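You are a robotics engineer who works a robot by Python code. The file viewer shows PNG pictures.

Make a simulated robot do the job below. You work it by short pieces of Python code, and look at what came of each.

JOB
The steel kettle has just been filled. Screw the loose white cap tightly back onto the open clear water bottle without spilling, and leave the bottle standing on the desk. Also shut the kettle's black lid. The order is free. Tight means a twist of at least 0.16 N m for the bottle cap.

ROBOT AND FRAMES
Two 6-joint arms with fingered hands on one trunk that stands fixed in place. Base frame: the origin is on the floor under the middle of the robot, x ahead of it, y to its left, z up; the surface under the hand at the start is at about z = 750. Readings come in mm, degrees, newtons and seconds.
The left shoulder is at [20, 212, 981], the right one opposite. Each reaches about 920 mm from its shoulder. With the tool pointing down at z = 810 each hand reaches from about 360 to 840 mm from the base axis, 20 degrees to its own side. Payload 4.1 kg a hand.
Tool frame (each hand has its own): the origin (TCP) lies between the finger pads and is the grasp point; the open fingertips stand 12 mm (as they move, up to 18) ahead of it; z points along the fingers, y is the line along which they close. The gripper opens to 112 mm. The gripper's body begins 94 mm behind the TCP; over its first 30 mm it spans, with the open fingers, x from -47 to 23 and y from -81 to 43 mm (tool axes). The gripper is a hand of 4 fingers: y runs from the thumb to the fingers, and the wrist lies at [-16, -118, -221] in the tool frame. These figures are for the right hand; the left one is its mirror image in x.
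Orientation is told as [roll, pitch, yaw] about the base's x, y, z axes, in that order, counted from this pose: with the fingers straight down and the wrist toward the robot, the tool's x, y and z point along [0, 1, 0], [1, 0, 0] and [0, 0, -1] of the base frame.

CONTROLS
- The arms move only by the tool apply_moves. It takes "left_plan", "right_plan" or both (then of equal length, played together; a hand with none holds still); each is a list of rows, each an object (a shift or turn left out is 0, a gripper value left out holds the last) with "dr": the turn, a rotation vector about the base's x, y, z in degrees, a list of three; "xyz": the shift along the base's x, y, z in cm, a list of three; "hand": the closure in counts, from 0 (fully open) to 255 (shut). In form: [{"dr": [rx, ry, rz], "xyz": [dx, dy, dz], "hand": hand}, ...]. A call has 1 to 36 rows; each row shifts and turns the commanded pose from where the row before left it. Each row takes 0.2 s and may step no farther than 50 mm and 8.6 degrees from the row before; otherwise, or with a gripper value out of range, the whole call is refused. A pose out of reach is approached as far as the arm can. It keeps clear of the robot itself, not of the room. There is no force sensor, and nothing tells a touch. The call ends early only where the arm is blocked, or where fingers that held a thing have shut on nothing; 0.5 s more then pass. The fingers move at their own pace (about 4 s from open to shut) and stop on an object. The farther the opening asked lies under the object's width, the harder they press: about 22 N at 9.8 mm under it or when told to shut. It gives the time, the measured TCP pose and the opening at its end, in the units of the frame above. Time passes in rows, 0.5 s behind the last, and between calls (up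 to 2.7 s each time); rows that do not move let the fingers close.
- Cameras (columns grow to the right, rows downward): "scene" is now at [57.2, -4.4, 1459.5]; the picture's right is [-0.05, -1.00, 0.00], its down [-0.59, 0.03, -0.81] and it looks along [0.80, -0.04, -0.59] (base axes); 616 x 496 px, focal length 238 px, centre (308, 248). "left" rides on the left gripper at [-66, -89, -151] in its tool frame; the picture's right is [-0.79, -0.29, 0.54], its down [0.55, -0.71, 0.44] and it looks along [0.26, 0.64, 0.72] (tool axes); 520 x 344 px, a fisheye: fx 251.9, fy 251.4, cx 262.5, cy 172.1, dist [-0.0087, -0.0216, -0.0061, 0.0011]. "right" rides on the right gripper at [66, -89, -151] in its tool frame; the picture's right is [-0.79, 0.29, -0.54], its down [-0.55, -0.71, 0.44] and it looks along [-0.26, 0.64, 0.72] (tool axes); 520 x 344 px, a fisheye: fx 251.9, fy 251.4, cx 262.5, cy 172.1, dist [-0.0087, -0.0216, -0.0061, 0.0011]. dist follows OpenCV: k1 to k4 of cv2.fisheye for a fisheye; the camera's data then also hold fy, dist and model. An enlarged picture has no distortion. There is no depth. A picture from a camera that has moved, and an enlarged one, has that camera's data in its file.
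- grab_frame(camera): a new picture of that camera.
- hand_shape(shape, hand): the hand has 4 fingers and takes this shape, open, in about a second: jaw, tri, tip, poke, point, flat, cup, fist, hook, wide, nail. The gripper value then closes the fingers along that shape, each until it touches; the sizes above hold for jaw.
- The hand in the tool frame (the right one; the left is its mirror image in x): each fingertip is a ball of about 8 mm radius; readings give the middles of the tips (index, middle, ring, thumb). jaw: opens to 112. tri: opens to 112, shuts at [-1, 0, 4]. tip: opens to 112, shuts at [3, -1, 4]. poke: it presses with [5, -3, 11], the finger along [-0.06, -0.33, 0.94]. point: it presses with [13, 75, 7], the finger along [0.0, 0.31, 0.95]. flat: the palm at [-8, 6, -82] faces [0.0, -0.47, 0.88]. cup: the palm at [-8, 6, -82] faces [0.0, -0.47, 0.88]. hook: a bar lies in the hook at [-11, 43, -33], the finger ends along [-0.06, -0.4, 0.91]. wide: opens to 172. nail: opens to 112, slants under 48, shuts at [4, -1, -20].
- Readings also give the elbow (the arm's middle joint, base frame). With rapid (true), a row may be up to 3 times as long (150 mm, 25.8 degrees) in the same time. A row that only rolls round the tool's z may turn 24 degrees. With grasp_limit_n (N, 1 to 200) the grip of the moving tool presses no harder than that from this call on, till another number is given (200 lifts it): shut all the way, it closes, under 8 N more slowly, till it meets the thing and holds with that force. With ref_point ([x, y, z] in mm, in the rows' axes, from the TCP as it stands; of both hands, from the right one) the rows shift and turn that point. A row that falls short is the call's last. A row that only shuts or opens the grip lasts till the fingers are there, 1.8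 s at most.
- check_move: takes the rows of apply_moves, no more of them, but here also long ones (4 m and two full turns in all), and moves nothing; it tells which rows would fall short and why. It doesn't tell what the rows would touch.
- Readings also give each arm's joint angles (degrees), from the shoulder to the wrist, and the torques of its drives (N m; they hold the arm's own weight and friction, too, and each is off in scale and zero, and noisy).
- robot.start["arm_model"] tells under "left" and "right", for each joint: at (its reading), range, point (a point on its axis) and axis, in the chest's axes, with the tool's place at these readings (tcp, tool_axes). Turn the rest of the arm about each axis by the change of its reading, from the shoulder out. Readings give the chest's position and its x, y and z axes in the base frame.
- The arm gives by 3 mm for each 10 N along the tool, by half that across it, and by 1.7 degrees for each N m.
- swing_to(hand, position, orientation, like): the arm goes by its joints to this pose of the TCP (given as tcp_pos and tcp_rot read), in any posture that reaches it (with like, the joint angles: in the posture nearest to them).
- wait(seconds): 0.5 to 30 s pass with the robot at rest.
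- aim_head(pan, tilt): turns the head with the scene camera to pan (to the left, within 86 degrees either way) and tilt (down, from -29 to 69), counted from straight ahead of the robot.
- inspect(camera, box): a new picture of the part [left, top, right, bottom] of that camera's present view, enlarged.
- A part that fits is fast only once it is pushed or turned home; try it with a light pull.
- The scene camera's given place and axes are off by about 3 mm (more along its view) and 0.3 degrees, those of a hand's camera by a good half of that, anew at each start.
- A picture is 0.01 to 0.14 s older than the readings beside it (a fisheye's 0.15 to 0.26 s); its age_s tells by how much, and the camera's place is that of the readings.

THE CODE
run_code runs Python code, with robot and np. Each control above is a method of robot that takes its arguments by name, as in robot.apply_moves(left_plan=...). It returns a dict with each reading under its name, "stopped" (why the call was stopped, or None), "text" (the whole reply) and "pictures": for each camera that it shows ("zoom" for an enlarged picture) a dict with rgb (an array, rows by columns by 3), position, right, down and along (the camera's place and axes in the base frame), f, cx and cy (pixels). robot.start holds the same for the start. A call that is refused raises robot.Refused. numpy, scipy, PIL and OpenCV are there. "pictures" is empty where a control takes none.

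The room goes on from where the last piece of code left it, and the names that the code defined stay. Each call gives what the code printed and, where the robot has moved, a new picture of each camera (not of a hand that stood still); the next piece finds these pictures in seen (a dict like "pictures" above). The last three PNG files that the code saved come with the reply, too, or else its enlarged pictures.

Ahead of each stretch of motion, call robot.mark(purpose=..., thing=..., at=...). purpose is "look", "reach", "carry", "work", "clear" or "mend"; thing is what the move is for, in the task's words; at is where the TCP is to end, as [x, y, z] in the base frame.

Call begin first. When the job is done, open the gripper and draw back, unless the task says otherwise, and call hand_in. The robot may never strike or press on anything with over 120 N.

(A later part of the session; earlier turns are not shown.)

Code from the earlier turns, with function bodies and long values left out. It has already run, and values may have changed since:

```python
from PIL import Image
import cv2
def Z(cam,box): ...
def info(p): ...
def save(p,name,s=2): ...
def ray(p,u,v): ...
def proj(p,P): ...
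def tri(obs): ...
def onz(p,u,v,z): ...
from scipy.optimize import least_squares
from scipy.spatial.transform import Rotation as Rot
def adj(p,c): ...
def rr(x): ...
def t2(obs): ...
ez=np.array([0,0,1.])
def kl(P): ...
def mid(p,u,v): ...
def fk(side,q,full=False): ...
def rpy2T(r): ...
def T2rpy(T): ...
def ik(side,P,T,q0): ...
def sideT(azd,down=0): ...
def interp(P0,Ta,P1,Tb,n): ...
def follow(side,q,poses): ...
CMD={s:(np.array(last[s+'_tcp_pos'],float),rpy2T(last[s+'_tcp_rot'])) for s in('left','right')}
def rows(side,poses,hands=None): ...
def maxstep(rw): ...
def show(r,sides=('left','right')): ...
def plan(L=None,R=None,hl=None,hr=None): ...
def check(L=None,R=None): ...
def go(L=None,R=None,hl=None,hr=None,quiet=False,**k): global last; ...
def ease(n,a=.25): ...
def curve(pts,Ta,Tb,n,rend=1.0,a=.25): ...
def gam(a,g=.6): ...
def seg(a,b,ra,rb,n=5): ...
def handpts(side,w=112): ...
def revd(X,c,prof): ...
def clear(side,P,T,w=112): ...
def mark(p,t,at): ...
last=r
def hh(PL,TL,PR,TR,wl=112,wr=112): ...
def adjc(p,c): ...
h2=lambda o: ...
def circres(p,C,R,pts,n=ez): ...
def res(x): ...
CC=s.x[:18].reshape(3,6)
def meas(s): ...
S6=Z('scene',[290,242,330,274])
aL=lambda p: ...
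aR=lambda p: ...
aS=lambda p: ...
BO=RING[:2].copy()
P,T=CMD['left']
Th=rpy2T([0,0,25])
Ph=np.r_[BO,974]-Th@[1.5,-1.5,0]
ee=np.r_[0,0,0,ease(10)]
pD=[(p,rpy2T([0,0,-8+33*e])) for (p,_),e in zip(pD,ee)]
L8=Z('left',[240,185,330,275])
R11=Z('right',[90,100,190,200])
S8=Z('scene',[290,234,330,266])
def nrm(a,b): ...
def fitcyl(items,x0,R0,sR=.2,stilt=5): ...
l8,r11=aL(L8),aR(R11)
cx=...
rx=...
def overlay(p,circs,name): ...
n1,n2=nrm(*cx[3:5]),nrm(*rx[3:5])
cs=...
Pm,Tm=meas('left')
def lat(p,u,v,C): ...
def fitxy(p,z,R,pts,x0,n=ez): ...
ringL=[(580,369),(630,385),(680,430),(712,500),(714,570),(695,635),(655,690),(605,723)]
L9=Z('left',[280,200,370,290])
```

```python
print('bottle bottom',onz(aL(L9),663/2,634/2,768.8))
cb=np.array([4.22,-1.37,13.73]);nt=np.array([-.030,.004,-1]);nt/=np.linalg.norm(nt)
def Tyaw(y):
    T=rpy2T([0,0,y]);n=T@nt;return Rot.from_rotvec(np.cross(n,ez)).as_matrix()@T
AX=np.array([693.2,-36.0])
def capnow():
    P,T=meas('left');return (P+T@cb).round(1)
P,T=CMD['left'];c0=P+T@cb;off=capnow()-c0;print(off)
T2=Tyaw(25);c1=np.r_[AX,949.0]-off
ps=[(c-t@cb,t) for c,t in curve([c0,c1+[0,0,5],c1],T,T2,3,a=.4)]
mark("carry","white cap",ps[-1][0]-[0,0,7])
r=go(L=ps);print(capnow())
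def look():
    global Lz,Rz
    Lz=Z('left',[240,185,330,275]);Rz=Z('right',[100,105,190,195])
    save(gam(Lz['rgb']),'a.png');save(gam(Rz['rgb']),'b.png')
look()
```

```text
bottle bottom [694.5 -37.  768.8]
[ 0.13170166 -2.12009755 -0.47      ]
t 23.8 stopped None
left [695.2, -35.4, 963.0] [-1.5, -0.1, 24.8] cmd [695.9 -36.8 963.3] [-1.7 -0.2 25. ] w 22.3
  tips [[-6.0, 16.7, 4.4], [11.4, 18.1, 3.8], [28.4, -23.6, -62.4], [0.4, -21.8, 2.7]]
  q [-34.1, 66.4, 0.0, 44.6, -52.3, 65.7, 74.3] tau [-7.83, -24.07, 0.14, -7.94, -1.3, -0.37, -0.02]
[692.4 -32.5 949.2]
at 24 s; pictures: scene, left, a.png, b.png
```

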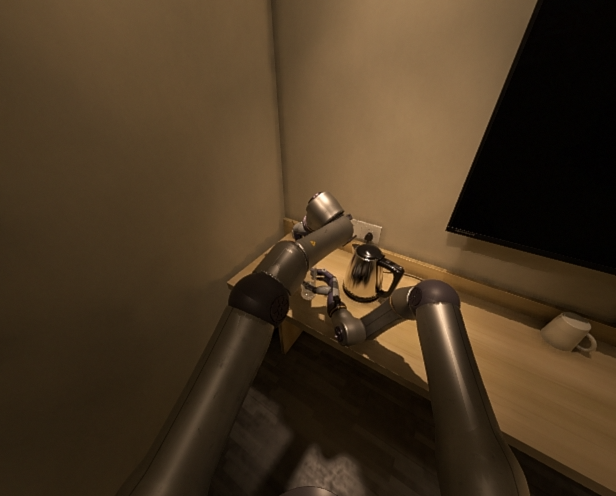

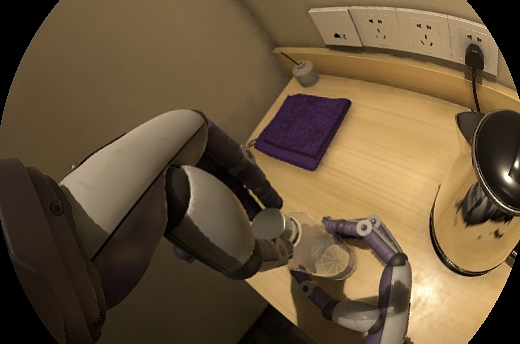

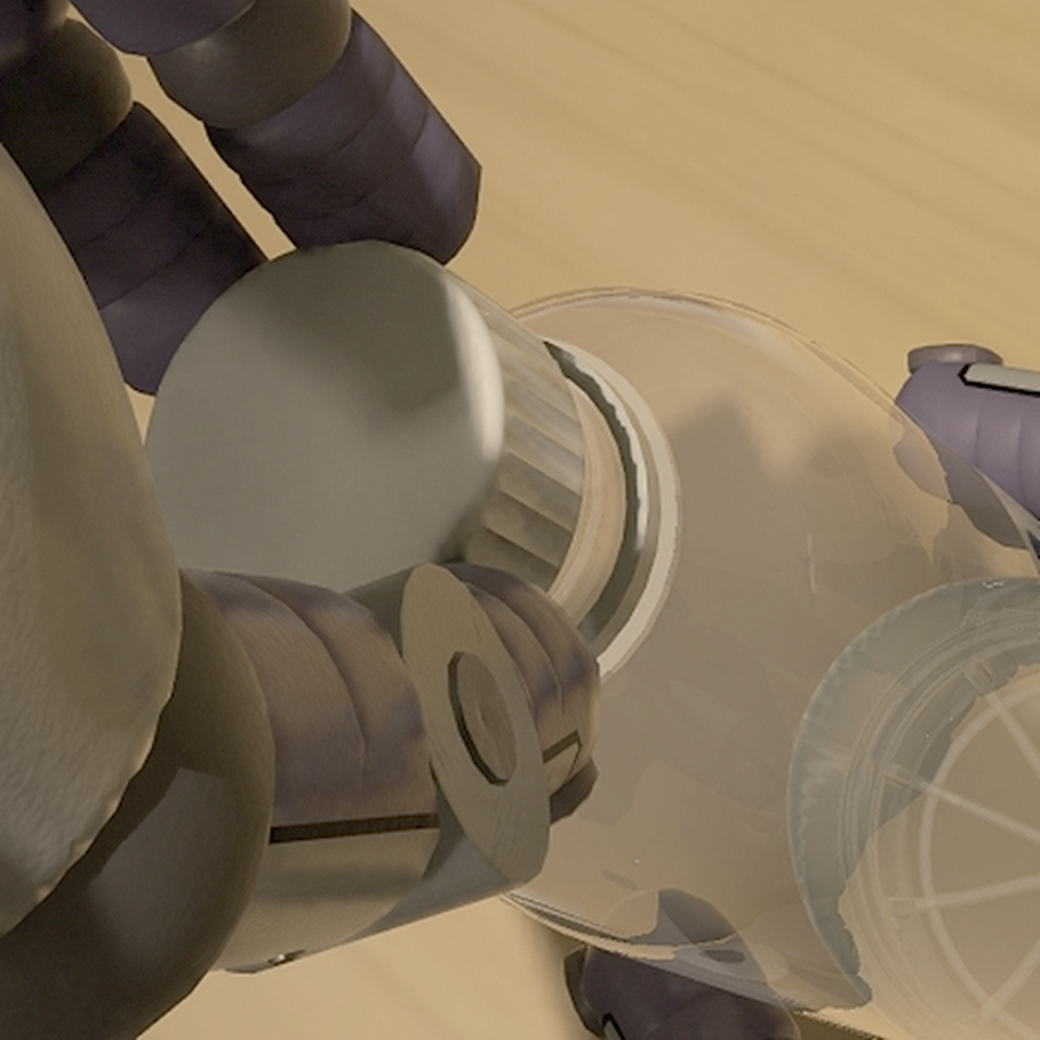

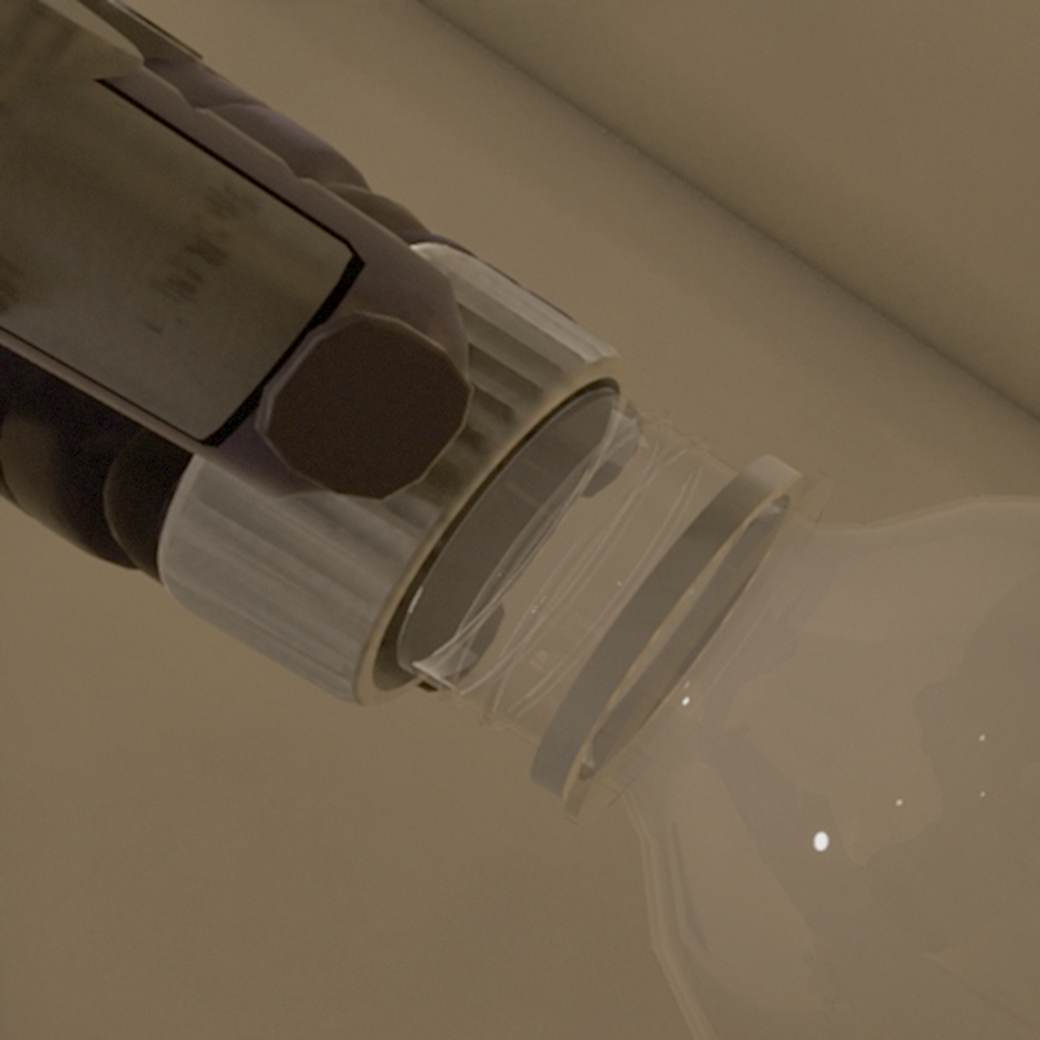

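```python
rz,lz=aR(Rz),aL(Lz)
for k,uv in dict(ring=(650,618),mouth=(510,527),capbot=(490,529)).items():print(k,lat(rz,*uv,BO))
print('ring',fitxy(lz,937.9,15,[(552,341),(590,364),(625,410),(646,470),(647,530),(630,590),(595,640)],BO))
print('capbot',fitxy(lz,949.3,15.15,[(560,362),(580,415),(585,470),(577,530),(555,580)],BO))
print(Lz['position'],meas('left')[0]+meas('left')[1]@[-66,-89,-151],Lz['age_s'],Rz['age_s'])
cs=[(capnow(),15.15,ez,(255,0,0)),(np.r_[AX,937.9],14.8,ez,(0,255,0))]
look()
overlay(aL(Lz),cs,'a.png');overlay(aR(Rz),cs,'b.png')
```

```text
ring (0.44, np.float64(937.51))
mouth (0.16, np.float64(948.58))
capbot (1.02, np.float64(949.54))
ring (array([695.18, -35.19]), np.float64(0.59))
capbot (array([694.43, -35.3 ]), np.float64(0.39))
[ 641.2 -131.9 1115.5] [ 640.18240691 -129.14754305 1115.5203679 ] 0.21 0.2
at 24 s; pictures: a.png, b.png
```

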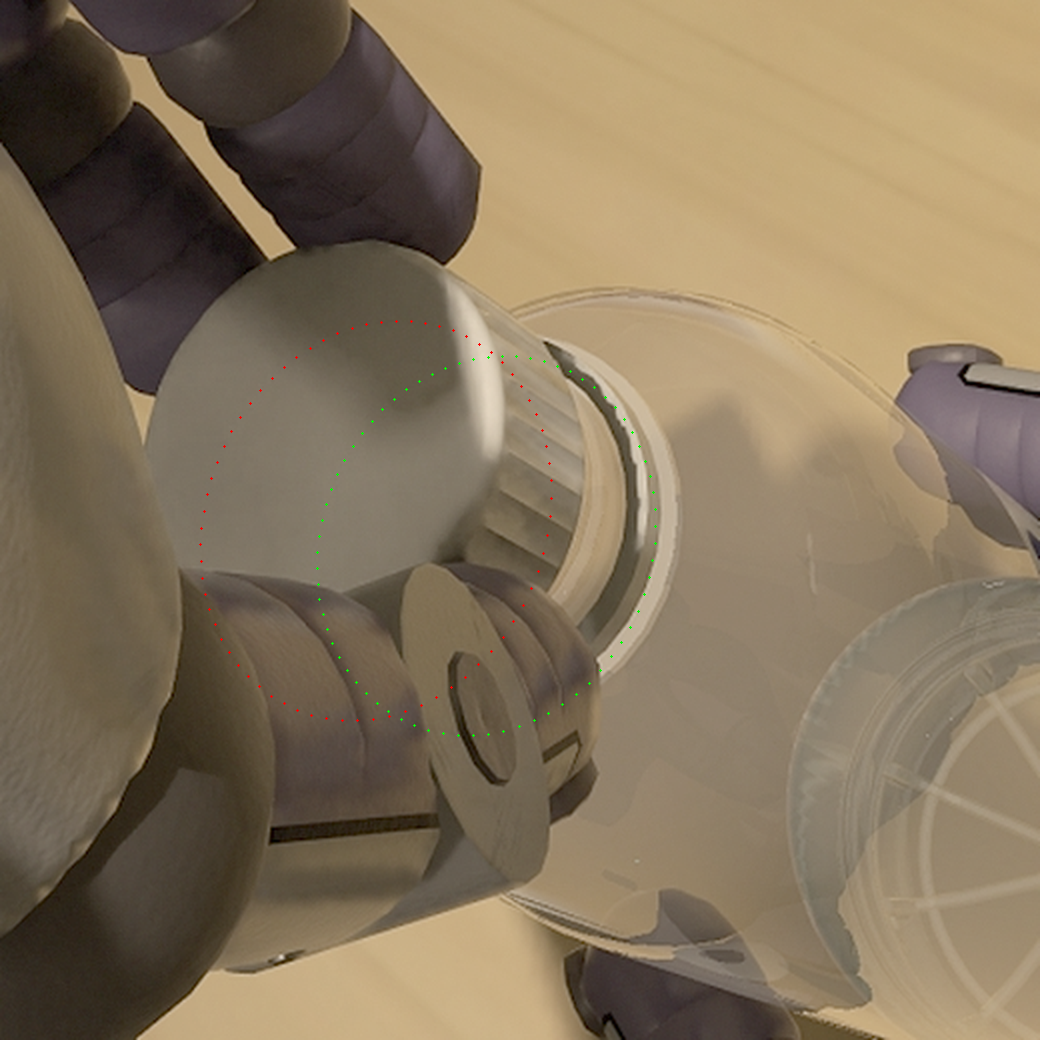

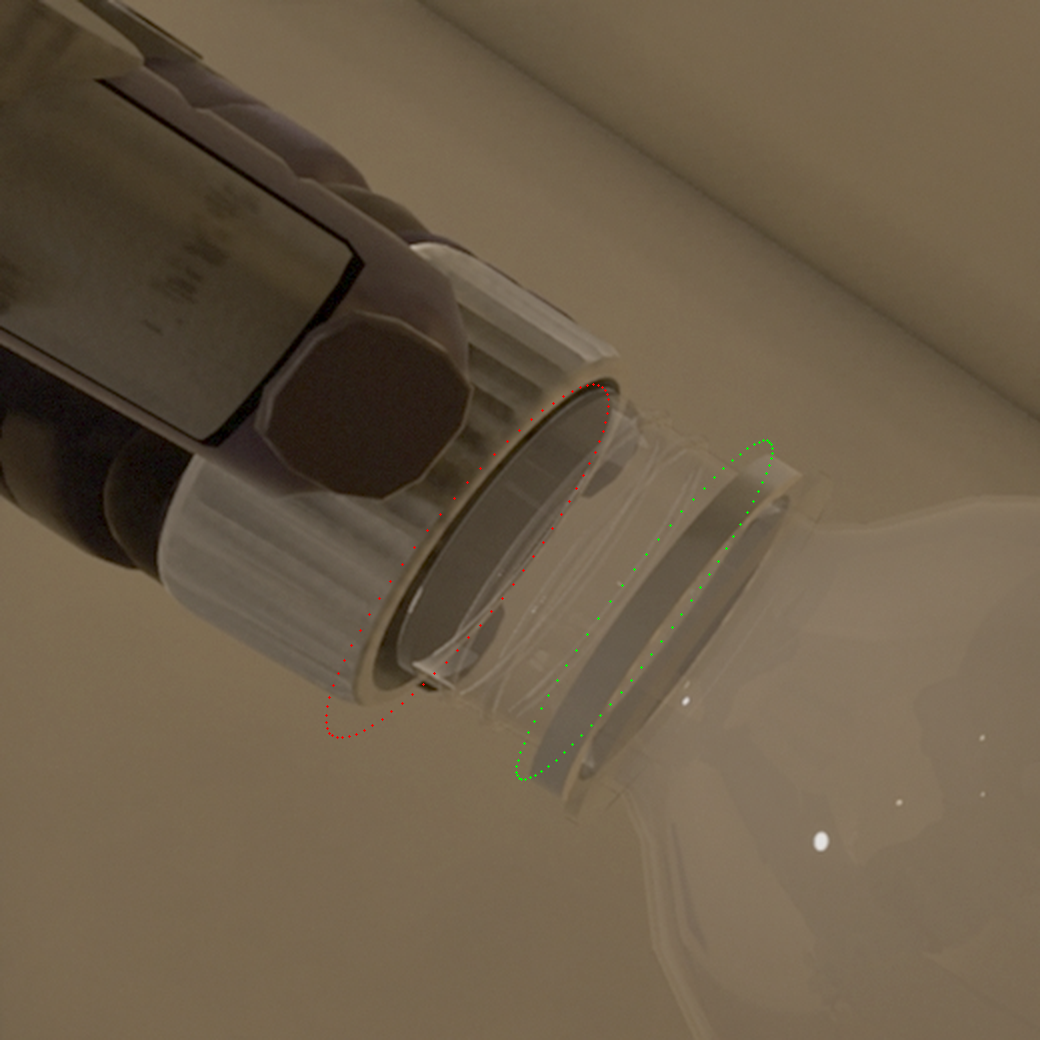

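```python
P,T=CMD['left'];d=np.array([.6,-.4,0])
r=go(L=[(P+d-1.5*ez,T),(P+d-4*ez,T),(P+d-6*ez,T),(P+d-7*ez,T)]);print(capnow())
look()
Pm8,Tm8=Pm,Tm
M8=np.stack([L8['right'],L8['down'],L8['along']],1);CT=Tm8.T@M8;cp=Tm8.T@(L8['position']-Pm8);print(cp)
def tcpcam(p):
    M=np.stack([p['right'],p['down'],p['along']],1);T=M@CT.T;return p['position']-T@np.array([-66,-89,-151.]),T
print(tcpcam(L8)[0],tcpcam(Lz)[0],T2rpy(tcpcam(Lz)[1]))
```

```text
t 24.9 stopped None
left [694.5, -38.1, 956.8] [-1.5, -0.2, 24.8] cmd [696.5 -37.2 956.3] [-1.7 -0.2 25. ] w 22.1
  tips [[-6.0, 16.7, 4.4], [11.4, 18.1, 3.8], [28.4, -23.6, -62.4], [0.4, -21.8, 2.7]]
  q [-33.8, 65.8, 0.0, 47.3, -53.1, 64.3, 76.0] tau [-8.31, -24.99, 0.16, -7.24, -1.32, -0.16, 0.02]
[691.7 -35.2 943. ]
[ -65.93176528  -89.78692648 -151.93107043]
[694.94383979 -38.86829879 974.42821857] [694.58629133 -36.45720777 955.85073604] [-1.50957688 -0.14936597 24.65226765]
at 25 s; pictures: scene, left, a.png, b.png
```

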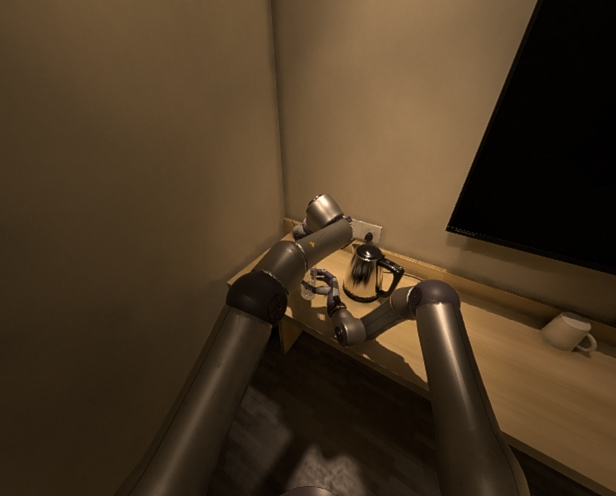

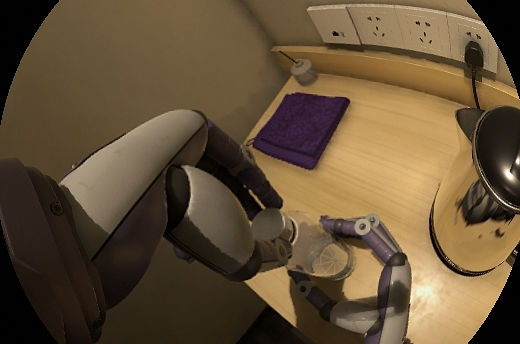

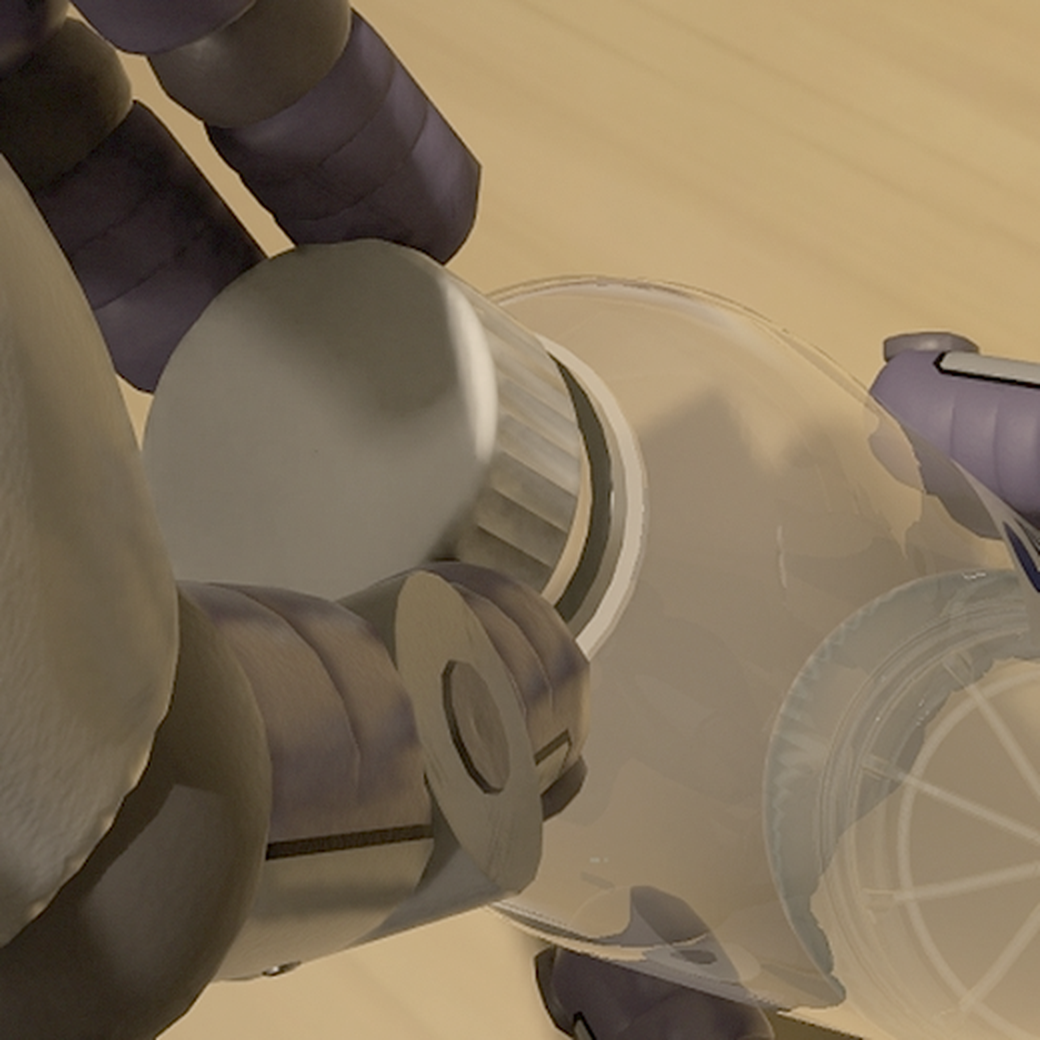

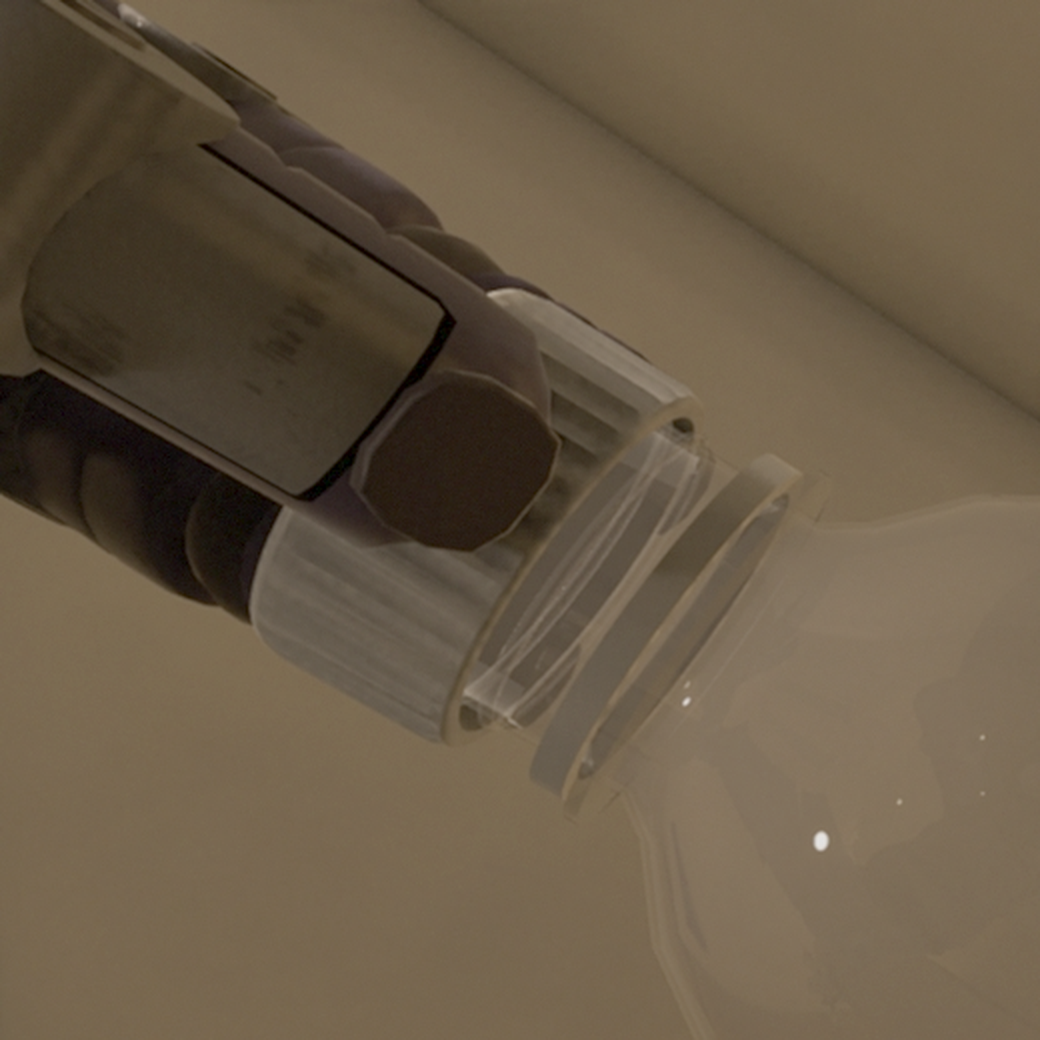

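```python
print(lat(aR(Rz),572,573,BO),lat(aR(Rz),650,618,BO))
cb=np.array([3.0,-1.6,13.5])
P,T=CMD['left'];piv=P+T@cb;print(piv)
def twist(P,T,ang,n,dz=0,a=.2):
    c=P+T@cb;out=[]
    for e in ease(n,a):
        t=Rot.from_rotvec([0,0,np.radians(ang*e)]).as_matrix()@T;out.append((c+dz*e*ez-t@cb,t))
    return out
ps=twist(P,T,-76,11,-1.2)
for (q,e),a in zip(follow('left',last['left_joint angles'],ps),ps):print(T2rpy(a[1]).round(0),q.round(0),round(e,1))
check(L=ps)
ps=twist(P,T,12,4,0,.01)
for (q,e),a in zip(follow('left',last['left_joint angles'],ps),ps):print(T2rpy(a[1]).round(0),q.round(0),round(e,1))
check(L=ps)
```

```text
(1.12, np.float64(943.84)) (0.92, np.float64(937.84))
[693.97140368 -35.47648456 942.73555299]
[-2. -0. 23.] [-34.  65.   0.  48. -53.  63.  75.] 0.0
[-2. -0. 17.] [-33.  63.   0.  53. -53.  57.  71.] 0.0
[-2. -0.  9.] [-32.  60.   0.  58. -51.  51.  64.] 0.0
[-2. -0. -0.] [-31.  58.   0.  60. -47.  45.  54.] 0.0
[-2. -0. -9.] [-30.  57.   0.  60. -41.  42.  41.] 0.0
[ -2.  -0. -17.] [-29.  57.   0.  57. -32.  41.  25.] 0.0
[ -2.  -0. -26.] [-27.  59.   0.  52. -22.  43.   9.] 0.0
[ -2.  -0. -35.] [-26.  61.   0.  44. -12.  48.  -7.] 0.0
[ -2.  -0. -43.] [-25.  64.   0.  33.  -4.  56. -21.] 0.0
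[ -2.  -0. -49.] [-24.  70.   0.  18.   0.  67. -29.] 0.0
[ -2.  -0. -51.] [-24.  73.   0.  13.   1.  70. -31.] 1.4
{'left_plan': (11, (np.float64(0.5), np.float64(8.6)))}
every row is in reach
left fingertips at the last pose, as now bent (base frame): [[697.0, -57.0, 950.0], [712.0, -46.0, 951.0], [700.0, -2.0, 1017.0], [678.0, -22.0, 952.0]]
[-2. -0. 28.] [-34.  68.   0.  43. -53.  68.  77.] 0.0
[-2. -0. 31.] [-34.  71.   0.  38. -53.  71.  78.] 0.0
[-2. -0. 34.] [-35.  75.   0.  29. -52.  76.  76.] 0.0
[-2. -0. 37.] [-35.  77.   0.  23. -52.  79.  77.] 2.4
{'left_plan': (4, (np.float64(0.2), np.float64(3.0)))}
every row is in reach
left fingertips at the last pose, as now bent (base frame): [[714.0, -33.0, 951.0], [704.0, -18.0, 952.0], [659.0, -28.0, 1018.0], [678.0, -51.0, 953.0]]
at 25 s; pictures: scene
```

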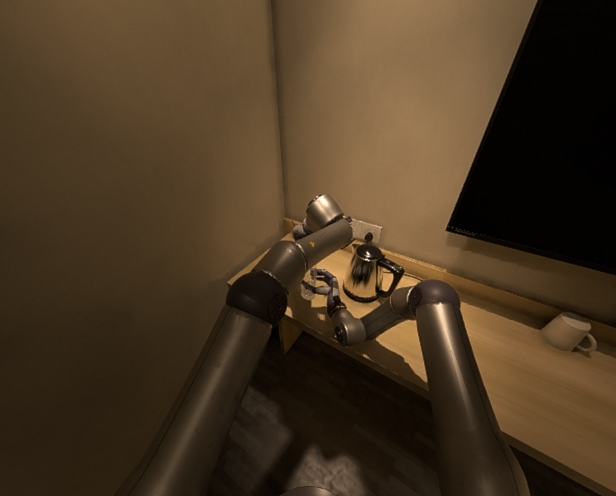

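```python
Rprev=Rz
P,T=CMD['left'];ps=twist(P,T,-71,11,-1.3)
mark("work","white cap",ps[-1][0])
r=go(L=ps);look()
```

```text
t 27.4 stopped None
left [693.0, -38.7, 957.1] [-1.7, 0.1, -46.0] cmd [693.2 -38.4 955. ] [ -1.7  -0.2 -46. ] w 22.6
  tips [[-6.0, 16.7, 4.4], [11.1, 16.8, 3.8], [28.4, -23.6, -62.4], [0.4, -21.8, 2.7]]
  q [-24.5, 66.6, 0.0, 27.7, -2.0, 60.5, -24.7] tau [-8.91, -23.03, 0.14, -6.97, -0.09, -0.31, 0.05]
at 27 s; pictures: scene, left, a.png, b.png
```

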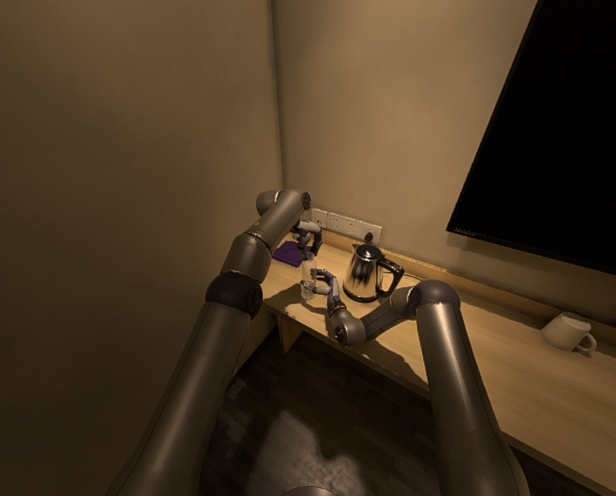

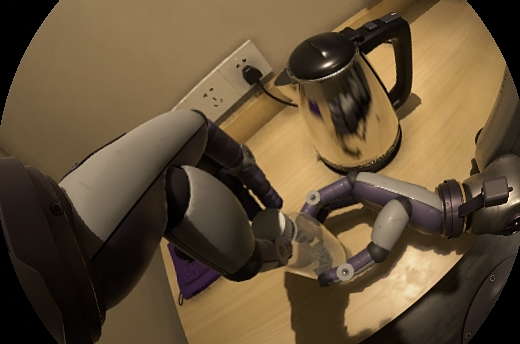

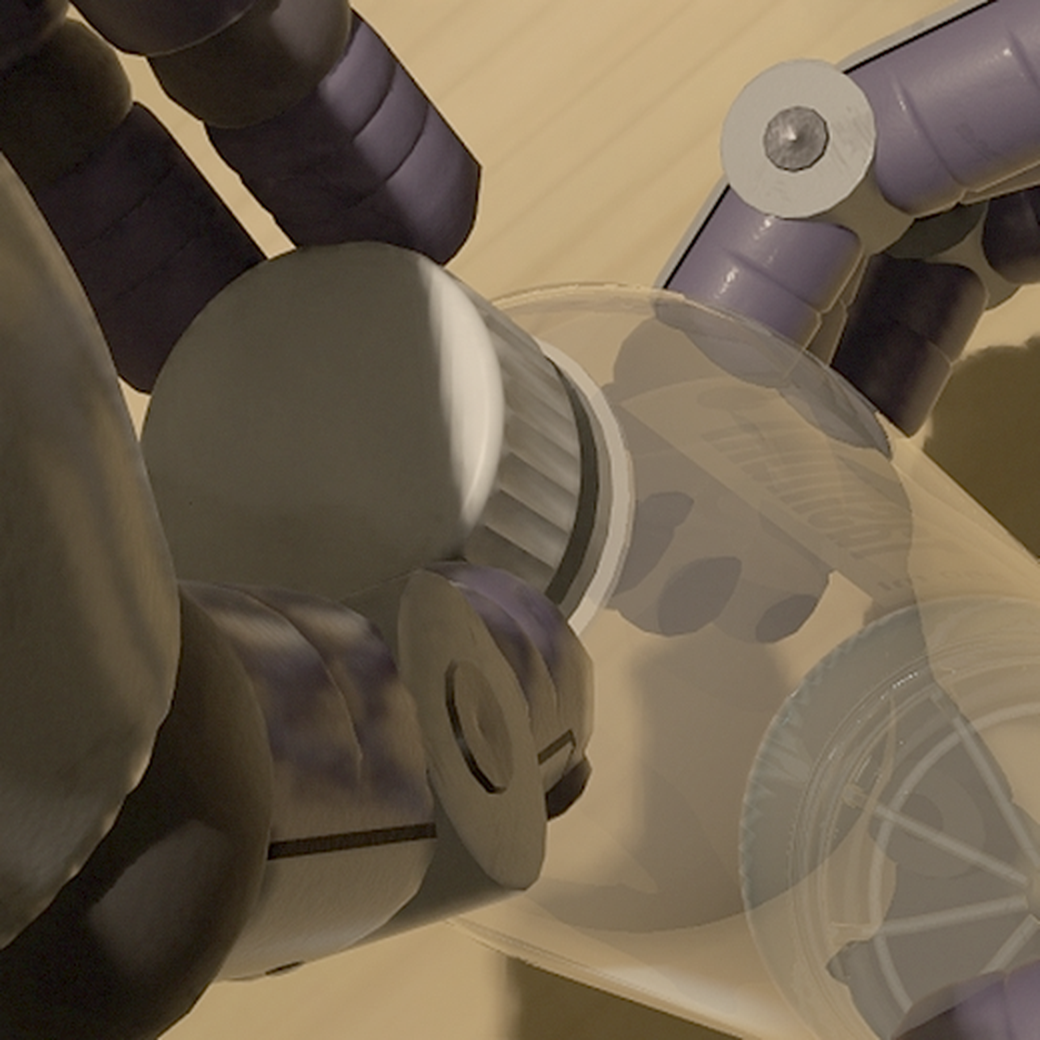

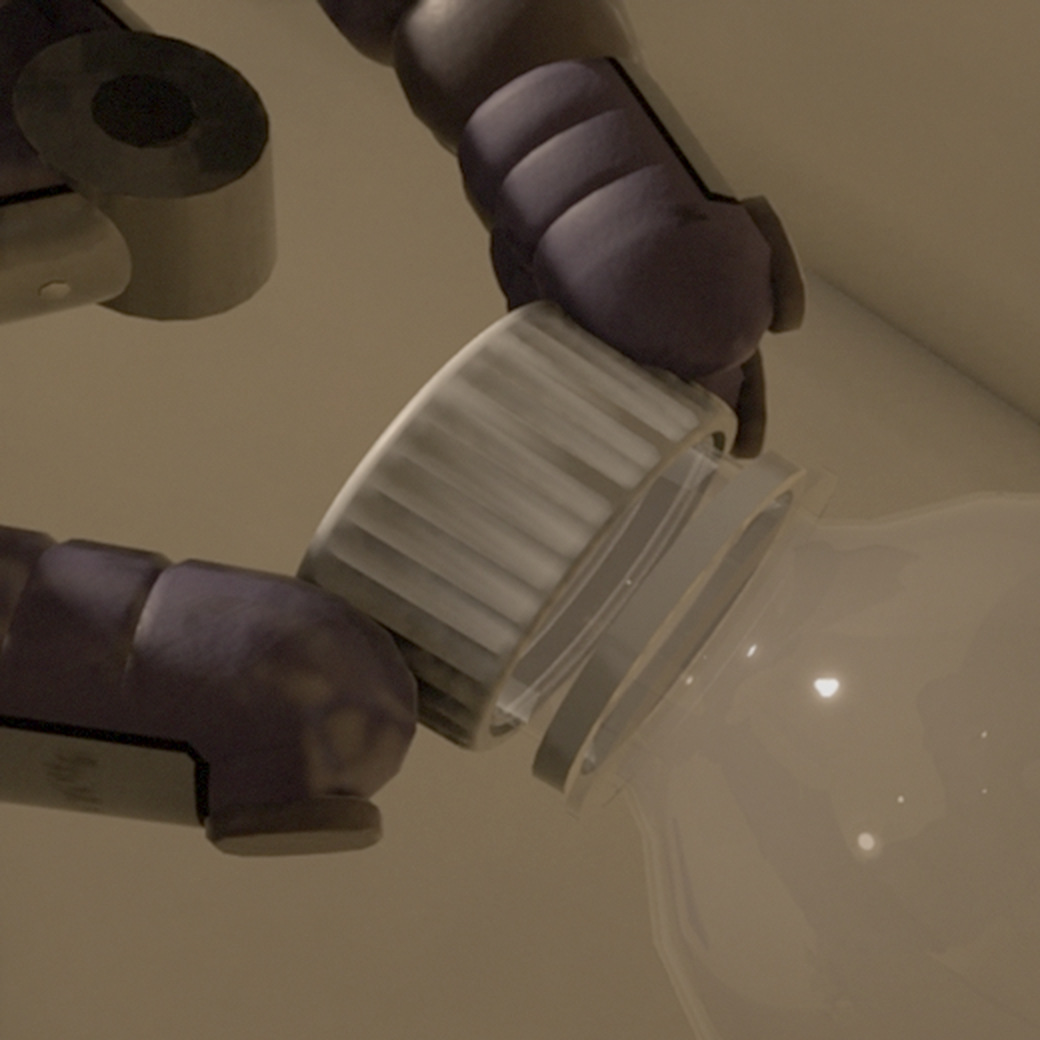

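```python
print(lat(aR(Rz),603,578,BO),lat(aR(Rz),653,613,BO))
def back(zb,y1=31,n=7,cb1=np.array([2.2,-1.0,12.0])):
    global cb
    P,T=CMD['left'];c0=P+T@cb;T1=rpy2T([0,0,y1]);c1=np.r_[AX,zb]
    rv=Rot.from_matrix(T1@T.T).as_rotvec();out=[]
    for e in ease(n,.3):
        t=Rot.from_rotvec(rv*e).as_matrix()@T;out.append((c0+(c1-c0)*e-t@(cb+(cb1-cb)*e),t))
    cb=cb1;return out
AX=np.array([694.0,-35.6])
ps=[CMD['left']]+back(942.0)
mark("work","white cap",ps[-1][0])
r=go(L=ps,hl=162,rapid=True);look()
```

```text
(-0.46, np.float64(941.83)) (-0.2, np.float64(937.72))
t 30.4 stopped None
left [695.9, -36.7, 954.6] [0.0, 0.2, 30.7] cmd [696. -37. 954.] [ 0.  0. 31.] w 42.8
  tips [[-9.4, 28.6, 4.3], [10.3, 29.4, 5.5], [26.3, -21.5, -45.7], [0.1, -29.7, 3.0]]
  q [-34.7, 74.5, 0.0, 28.7, -51.3, 75.6, 72.6] tau [-8.07, -24.9, 0.09, -7.17, -1.5, -0.32, 0.02]
at 30 s; pictures: scene, left, a.png, b.png
```

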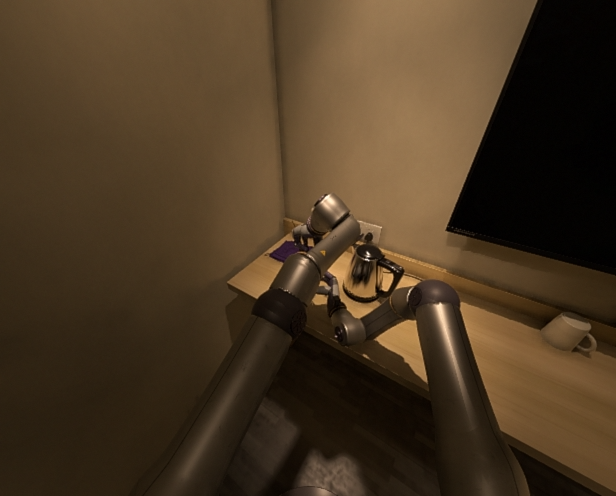

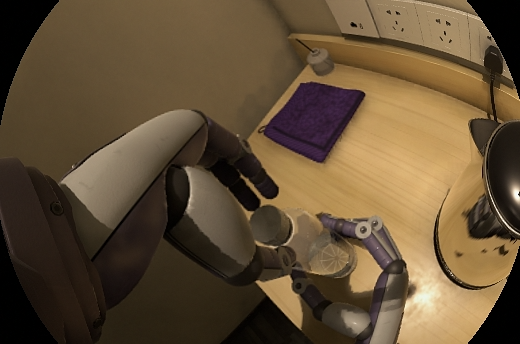

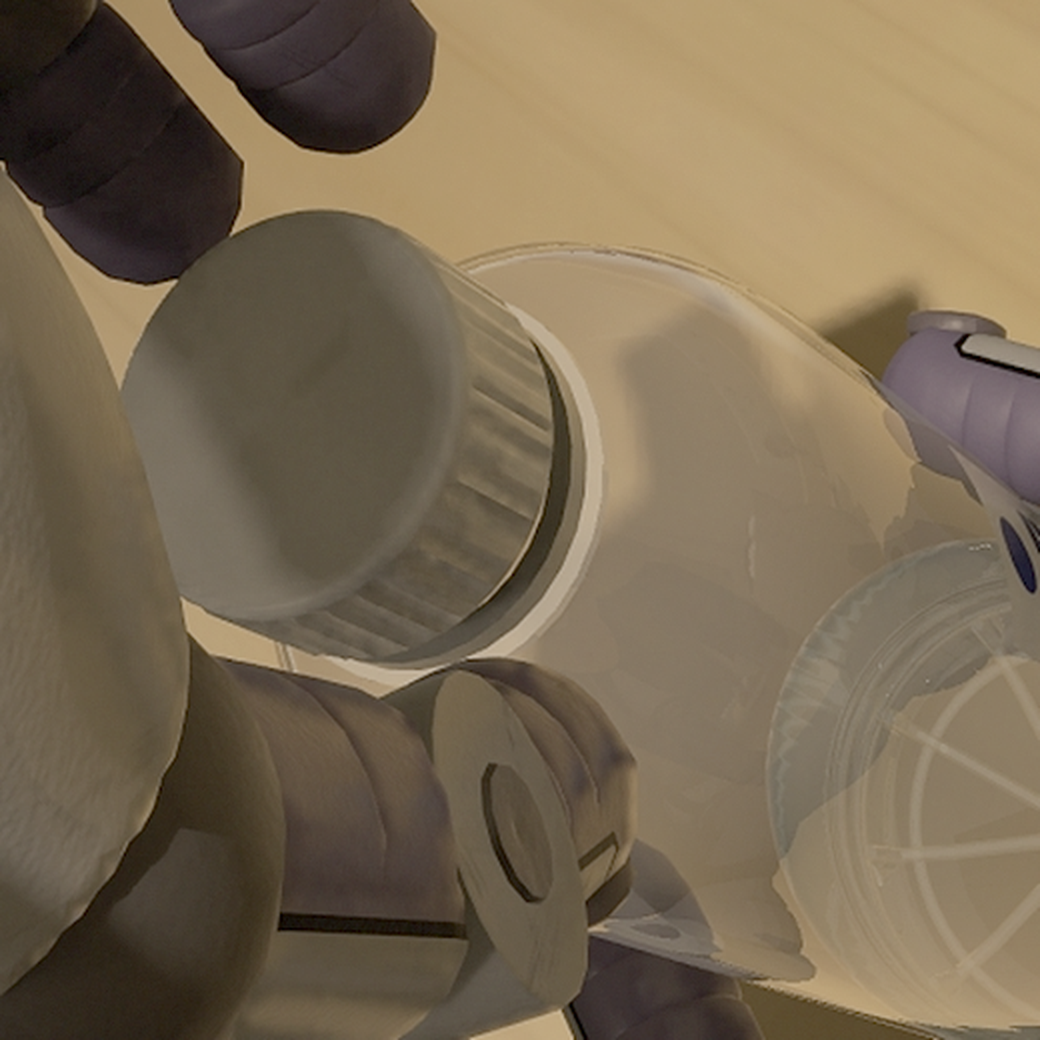

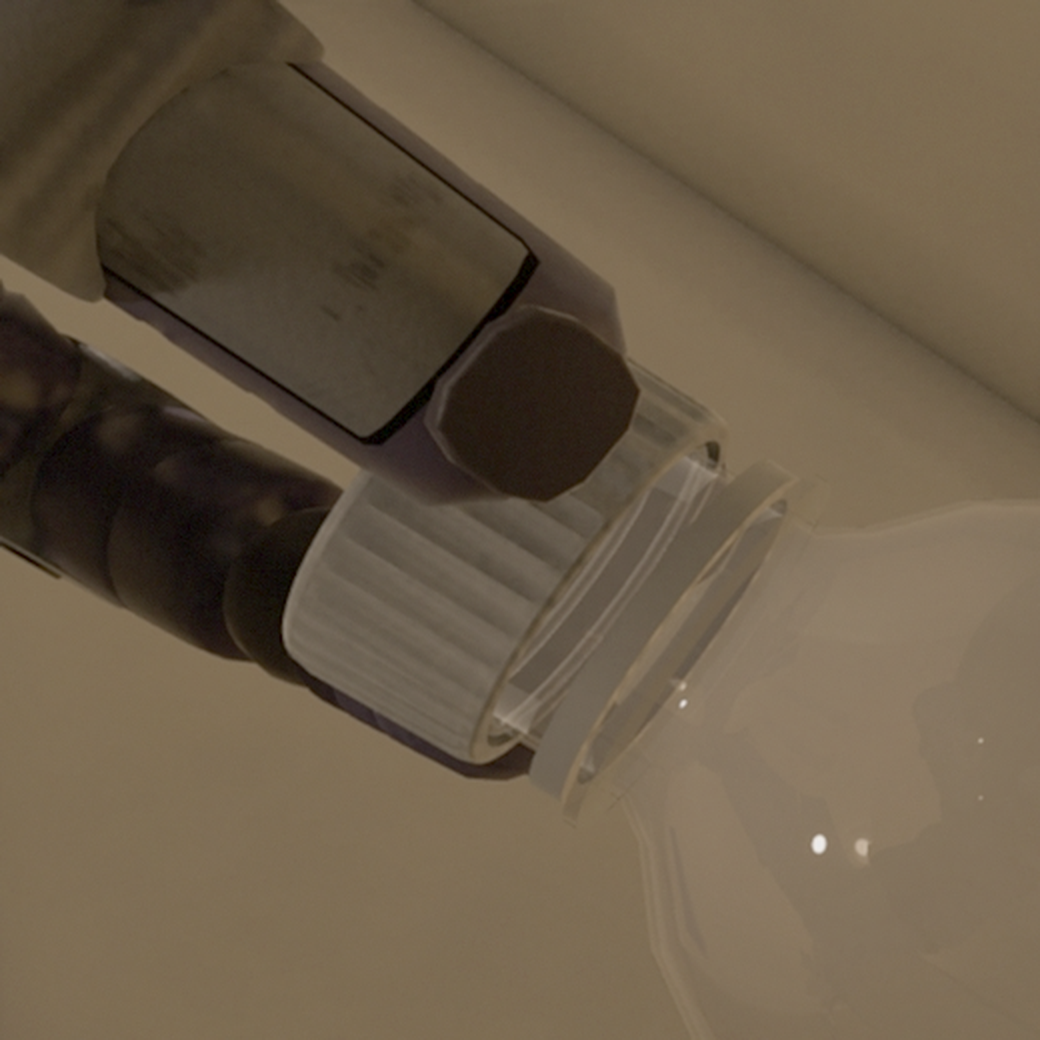

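```python
def toolcam(p):
    q=dict(p);q['position']=np.array([-66,-89,-151.]);q['right'],q['down'],q['along']=CT.T;return adjc(q,CC[0])
def fittool(p,top,bot):
    q=toolcam(p)
    f=lambda x:np.r_[circres(q,x-[0,0,13],15.0,top),circres(q,x,15.15,bot)]
    s=least_squares(f,[2,0,13.]);return s.x.round(2),np.sqrt(np.mean(s.fun**2)).round(2)
top0=[(147,440),(165,370),(215,302),(290,253),(370,241),(440,264),(485,320),(507,400),(497,480),(465,540)];bot0=[(560,362),(580,415),(585,470),(577,530),(555,580)]
top1=[(122,385),(150,310),(215,240),(270,215),(330,210),(400,235),(450,300),(468,380),(450,470),(400,550),(330,605),(270,620)];bot1=[(535,340),(553,410),(548,490),(520,560),(470,617),(420,645)]
print(fittool(L8,top0,bot0),fittool(Lz,top1,bot1))
print(fitxy(toolcam(L8),1.0,15,top0,[0,0]),fitxy(toolcam(Lz),-0.4,15,top1,[0,0]))
print(lat(aR(Rz),599,586,BO),lat(aR(Rz),648,621,BO))
```

```text
(array([ 3.49, -0.89, 14.1 ]), np.float64(1.55)) (array([ 3.91,  0.82, 10.95]), np.float64(0.97))
(array([ 3.31, -1.03]), np.float64(1.47)) (array([4.57, 1.75]), np.float64(1.48))
(0.36, np.float64(941.41)) (0.65, np.float64(937.37))
at 30 s; pictures: none, as the robot has not moved
```

```python
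AX=np.array([694.1,-34.3]);cb=np.array([2.4,-1.2,12.0])
P,T=CMD['left'];P=np.r_[AX,941.5]-T@cb
ps=[(P,T),(P,T),(P,T),(P,T)]+twist(P,T,-77,10,-0.9)
r=go(L=ps,hl=[162]+[255]*13,rapid=True,grasp_limit_n=14);look()
```

```text
t 34.7 stopped None
left [691.9, -37.7, 954.1] [0.4, -0.1, -45.9] cmd [693.2 -36.8 952.6] [  0.   0. -46.] w 21.2
  tips [[-8.5, 18.2, 4.6], [10.7, 16.6, 5.6], [27.5, -23.5, -63.0], [0.8, -20.9, 3.2]]
  q [-25.0, 63.6, 0.0, 35.5, -4.4, 55.1, -23.9] tau [-9.59, -23.98, 0.14, -7.51, -0.28, -0.31, 0.09]
at 35 s; pictures: scene, left, a.png, b.png
```

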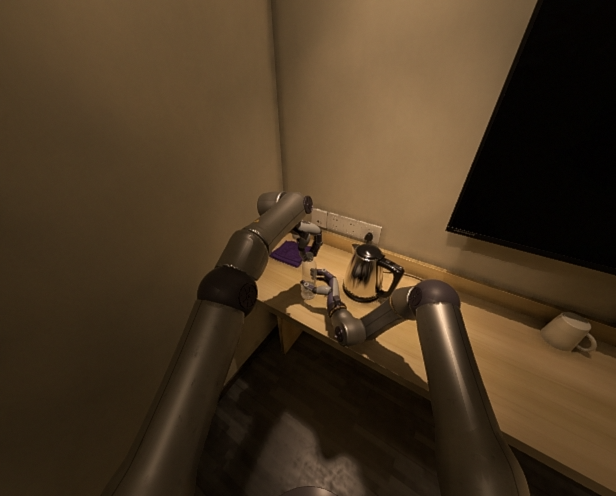

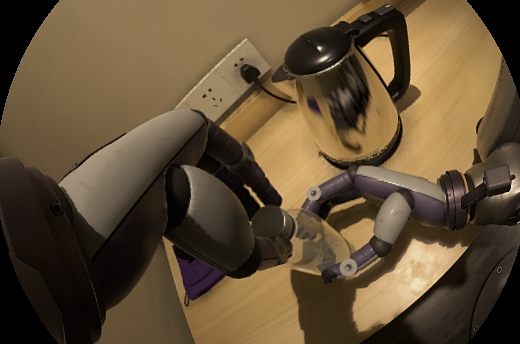

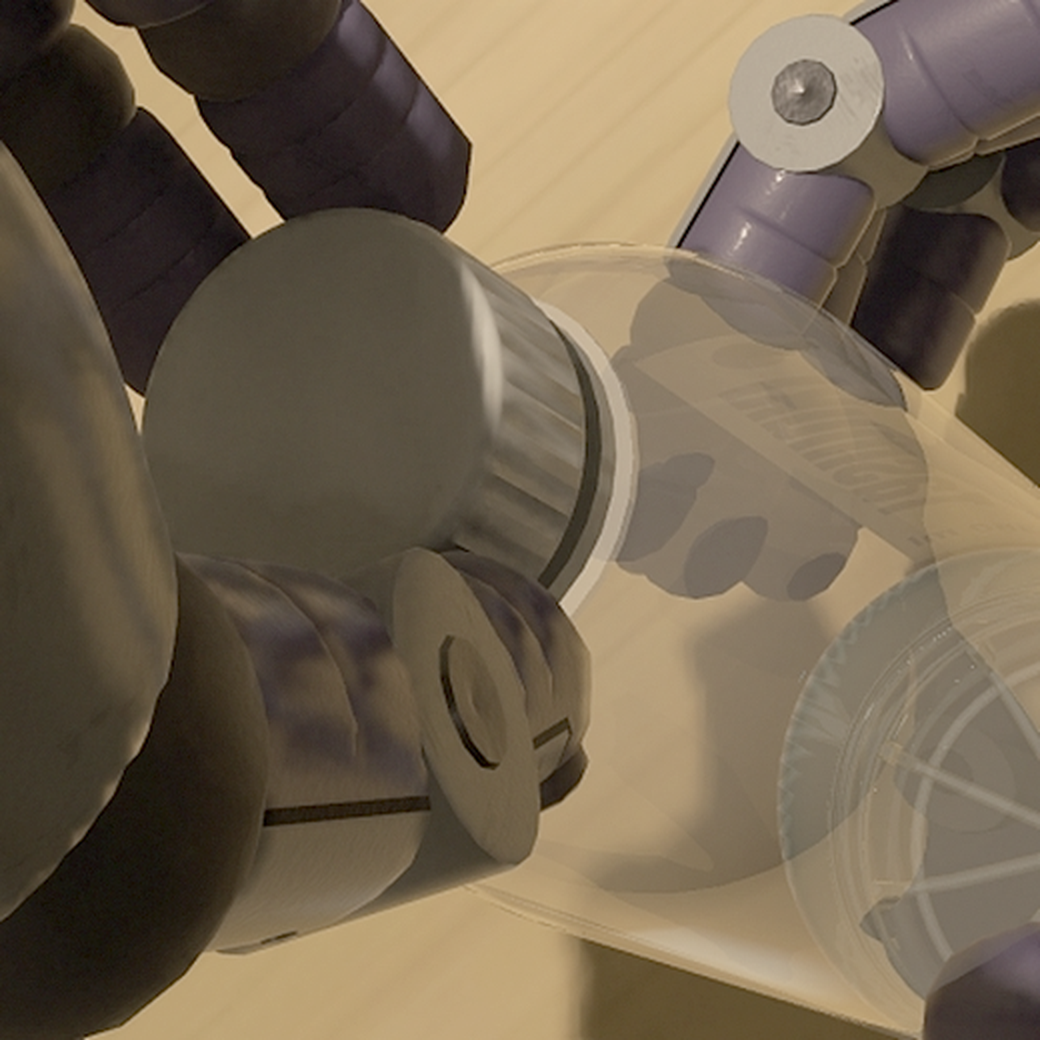

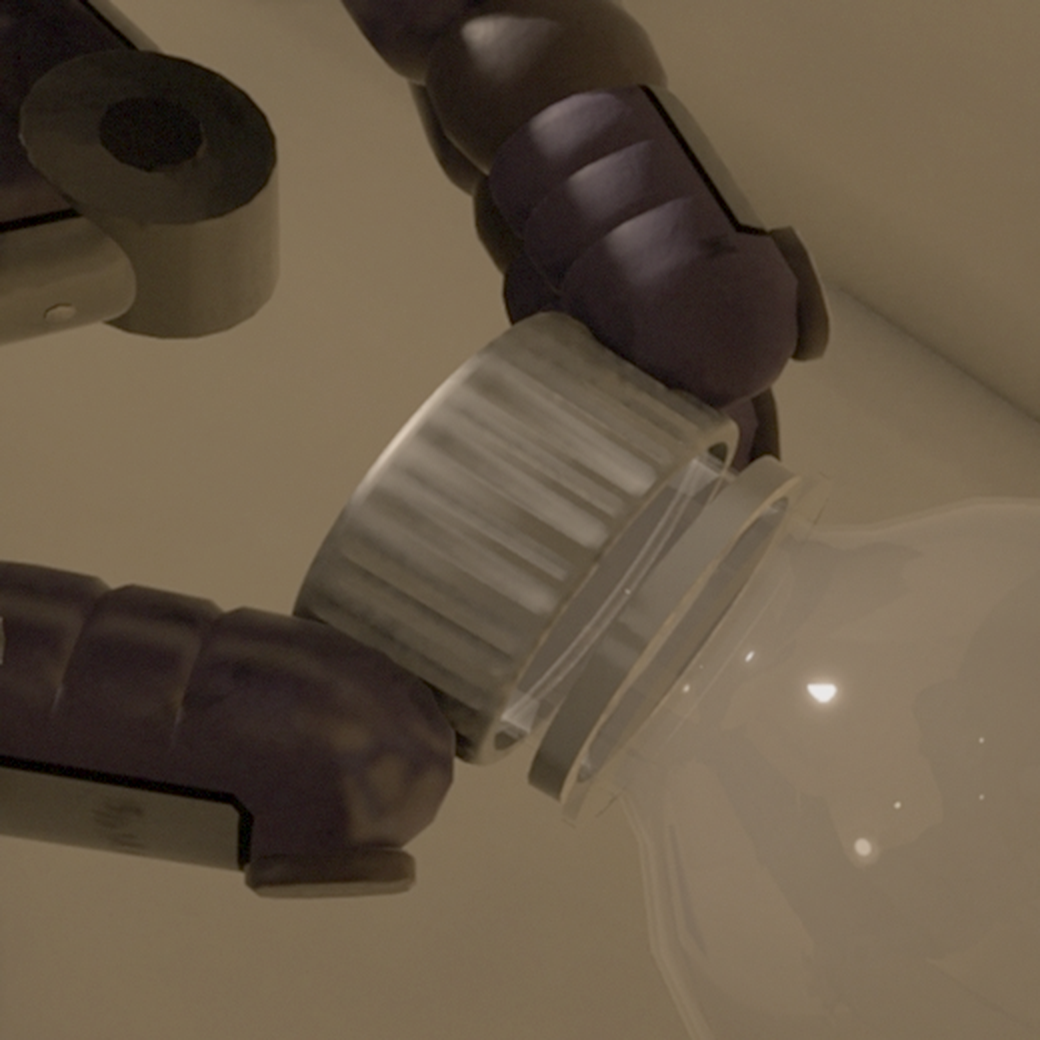

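```python
print(lat(aR(Rz),606,591,BO),lat(aR(Rz),648,619,BO))
HR=[Rz];HL=[Lz]
def stroke(zb,lim=14,ang=-77):
    ps=[CMD['left']]+back(zb,cb1=np.array([2.4,-1.2,12.3]));h=[165]*len(ps)
    P,T=ps[-1]
    p2=[(P,T)]+twist(P,T,ang,9,-0.8*ang/-77)
    mark("work","white cap",p2[-1][0])
    r=go(L=ps+p2,hl=h+[255]*len(p2),rapid=True,grasp_limit_n=lim);show(r,['right']);look();HR.append(Rz);HL.append(Lz)
stroke(940.9)
```

```text
(0.21, np.float64(942.07)) (0.34, np.float64(938.64))
t 40.6 stopped None
left [691.5, -38.7, 952.8] [0.2, 0.0, -46.1] cmd [693.2 -36.8 952.4] [  0.   0. -46.] w 23.2
  tips [[-7.8, 18.7, 4.2], [10.7, 18.5, 4.3], [27.5, -23.5, -63.0], [-1.0, -20.2, 2.9]]
  q [-24.9, 64.3, 0.0, 33.8, -4.0, 56.1, -24.3] tau [-9.22, -25.06, 0.15, -7.3, -0.22, -0.73, 0.07]
t 40.6 stopped None
right [696.9, -35.0, 848.1] [90.3, 0.1, -36.2] cmd [699.6 -33.9 850. ] [ 90.   0. -36.] w 45.3
  tips [[9.2, 28.7, 5.4], [-10.4, 29.0, 4.5], [-30.8, 31.8, 0.3], [0.0, -35.3, 3.4]]
  q [5.8, 68.5, 0.0, 95.4, 156.9, 69.6, -102.7] tau [-5.86, -19.0, 0.4, -3.1, -0.21, 1.48, -0.13]
at 41 s; pictures: scene, a.png, b.png
```

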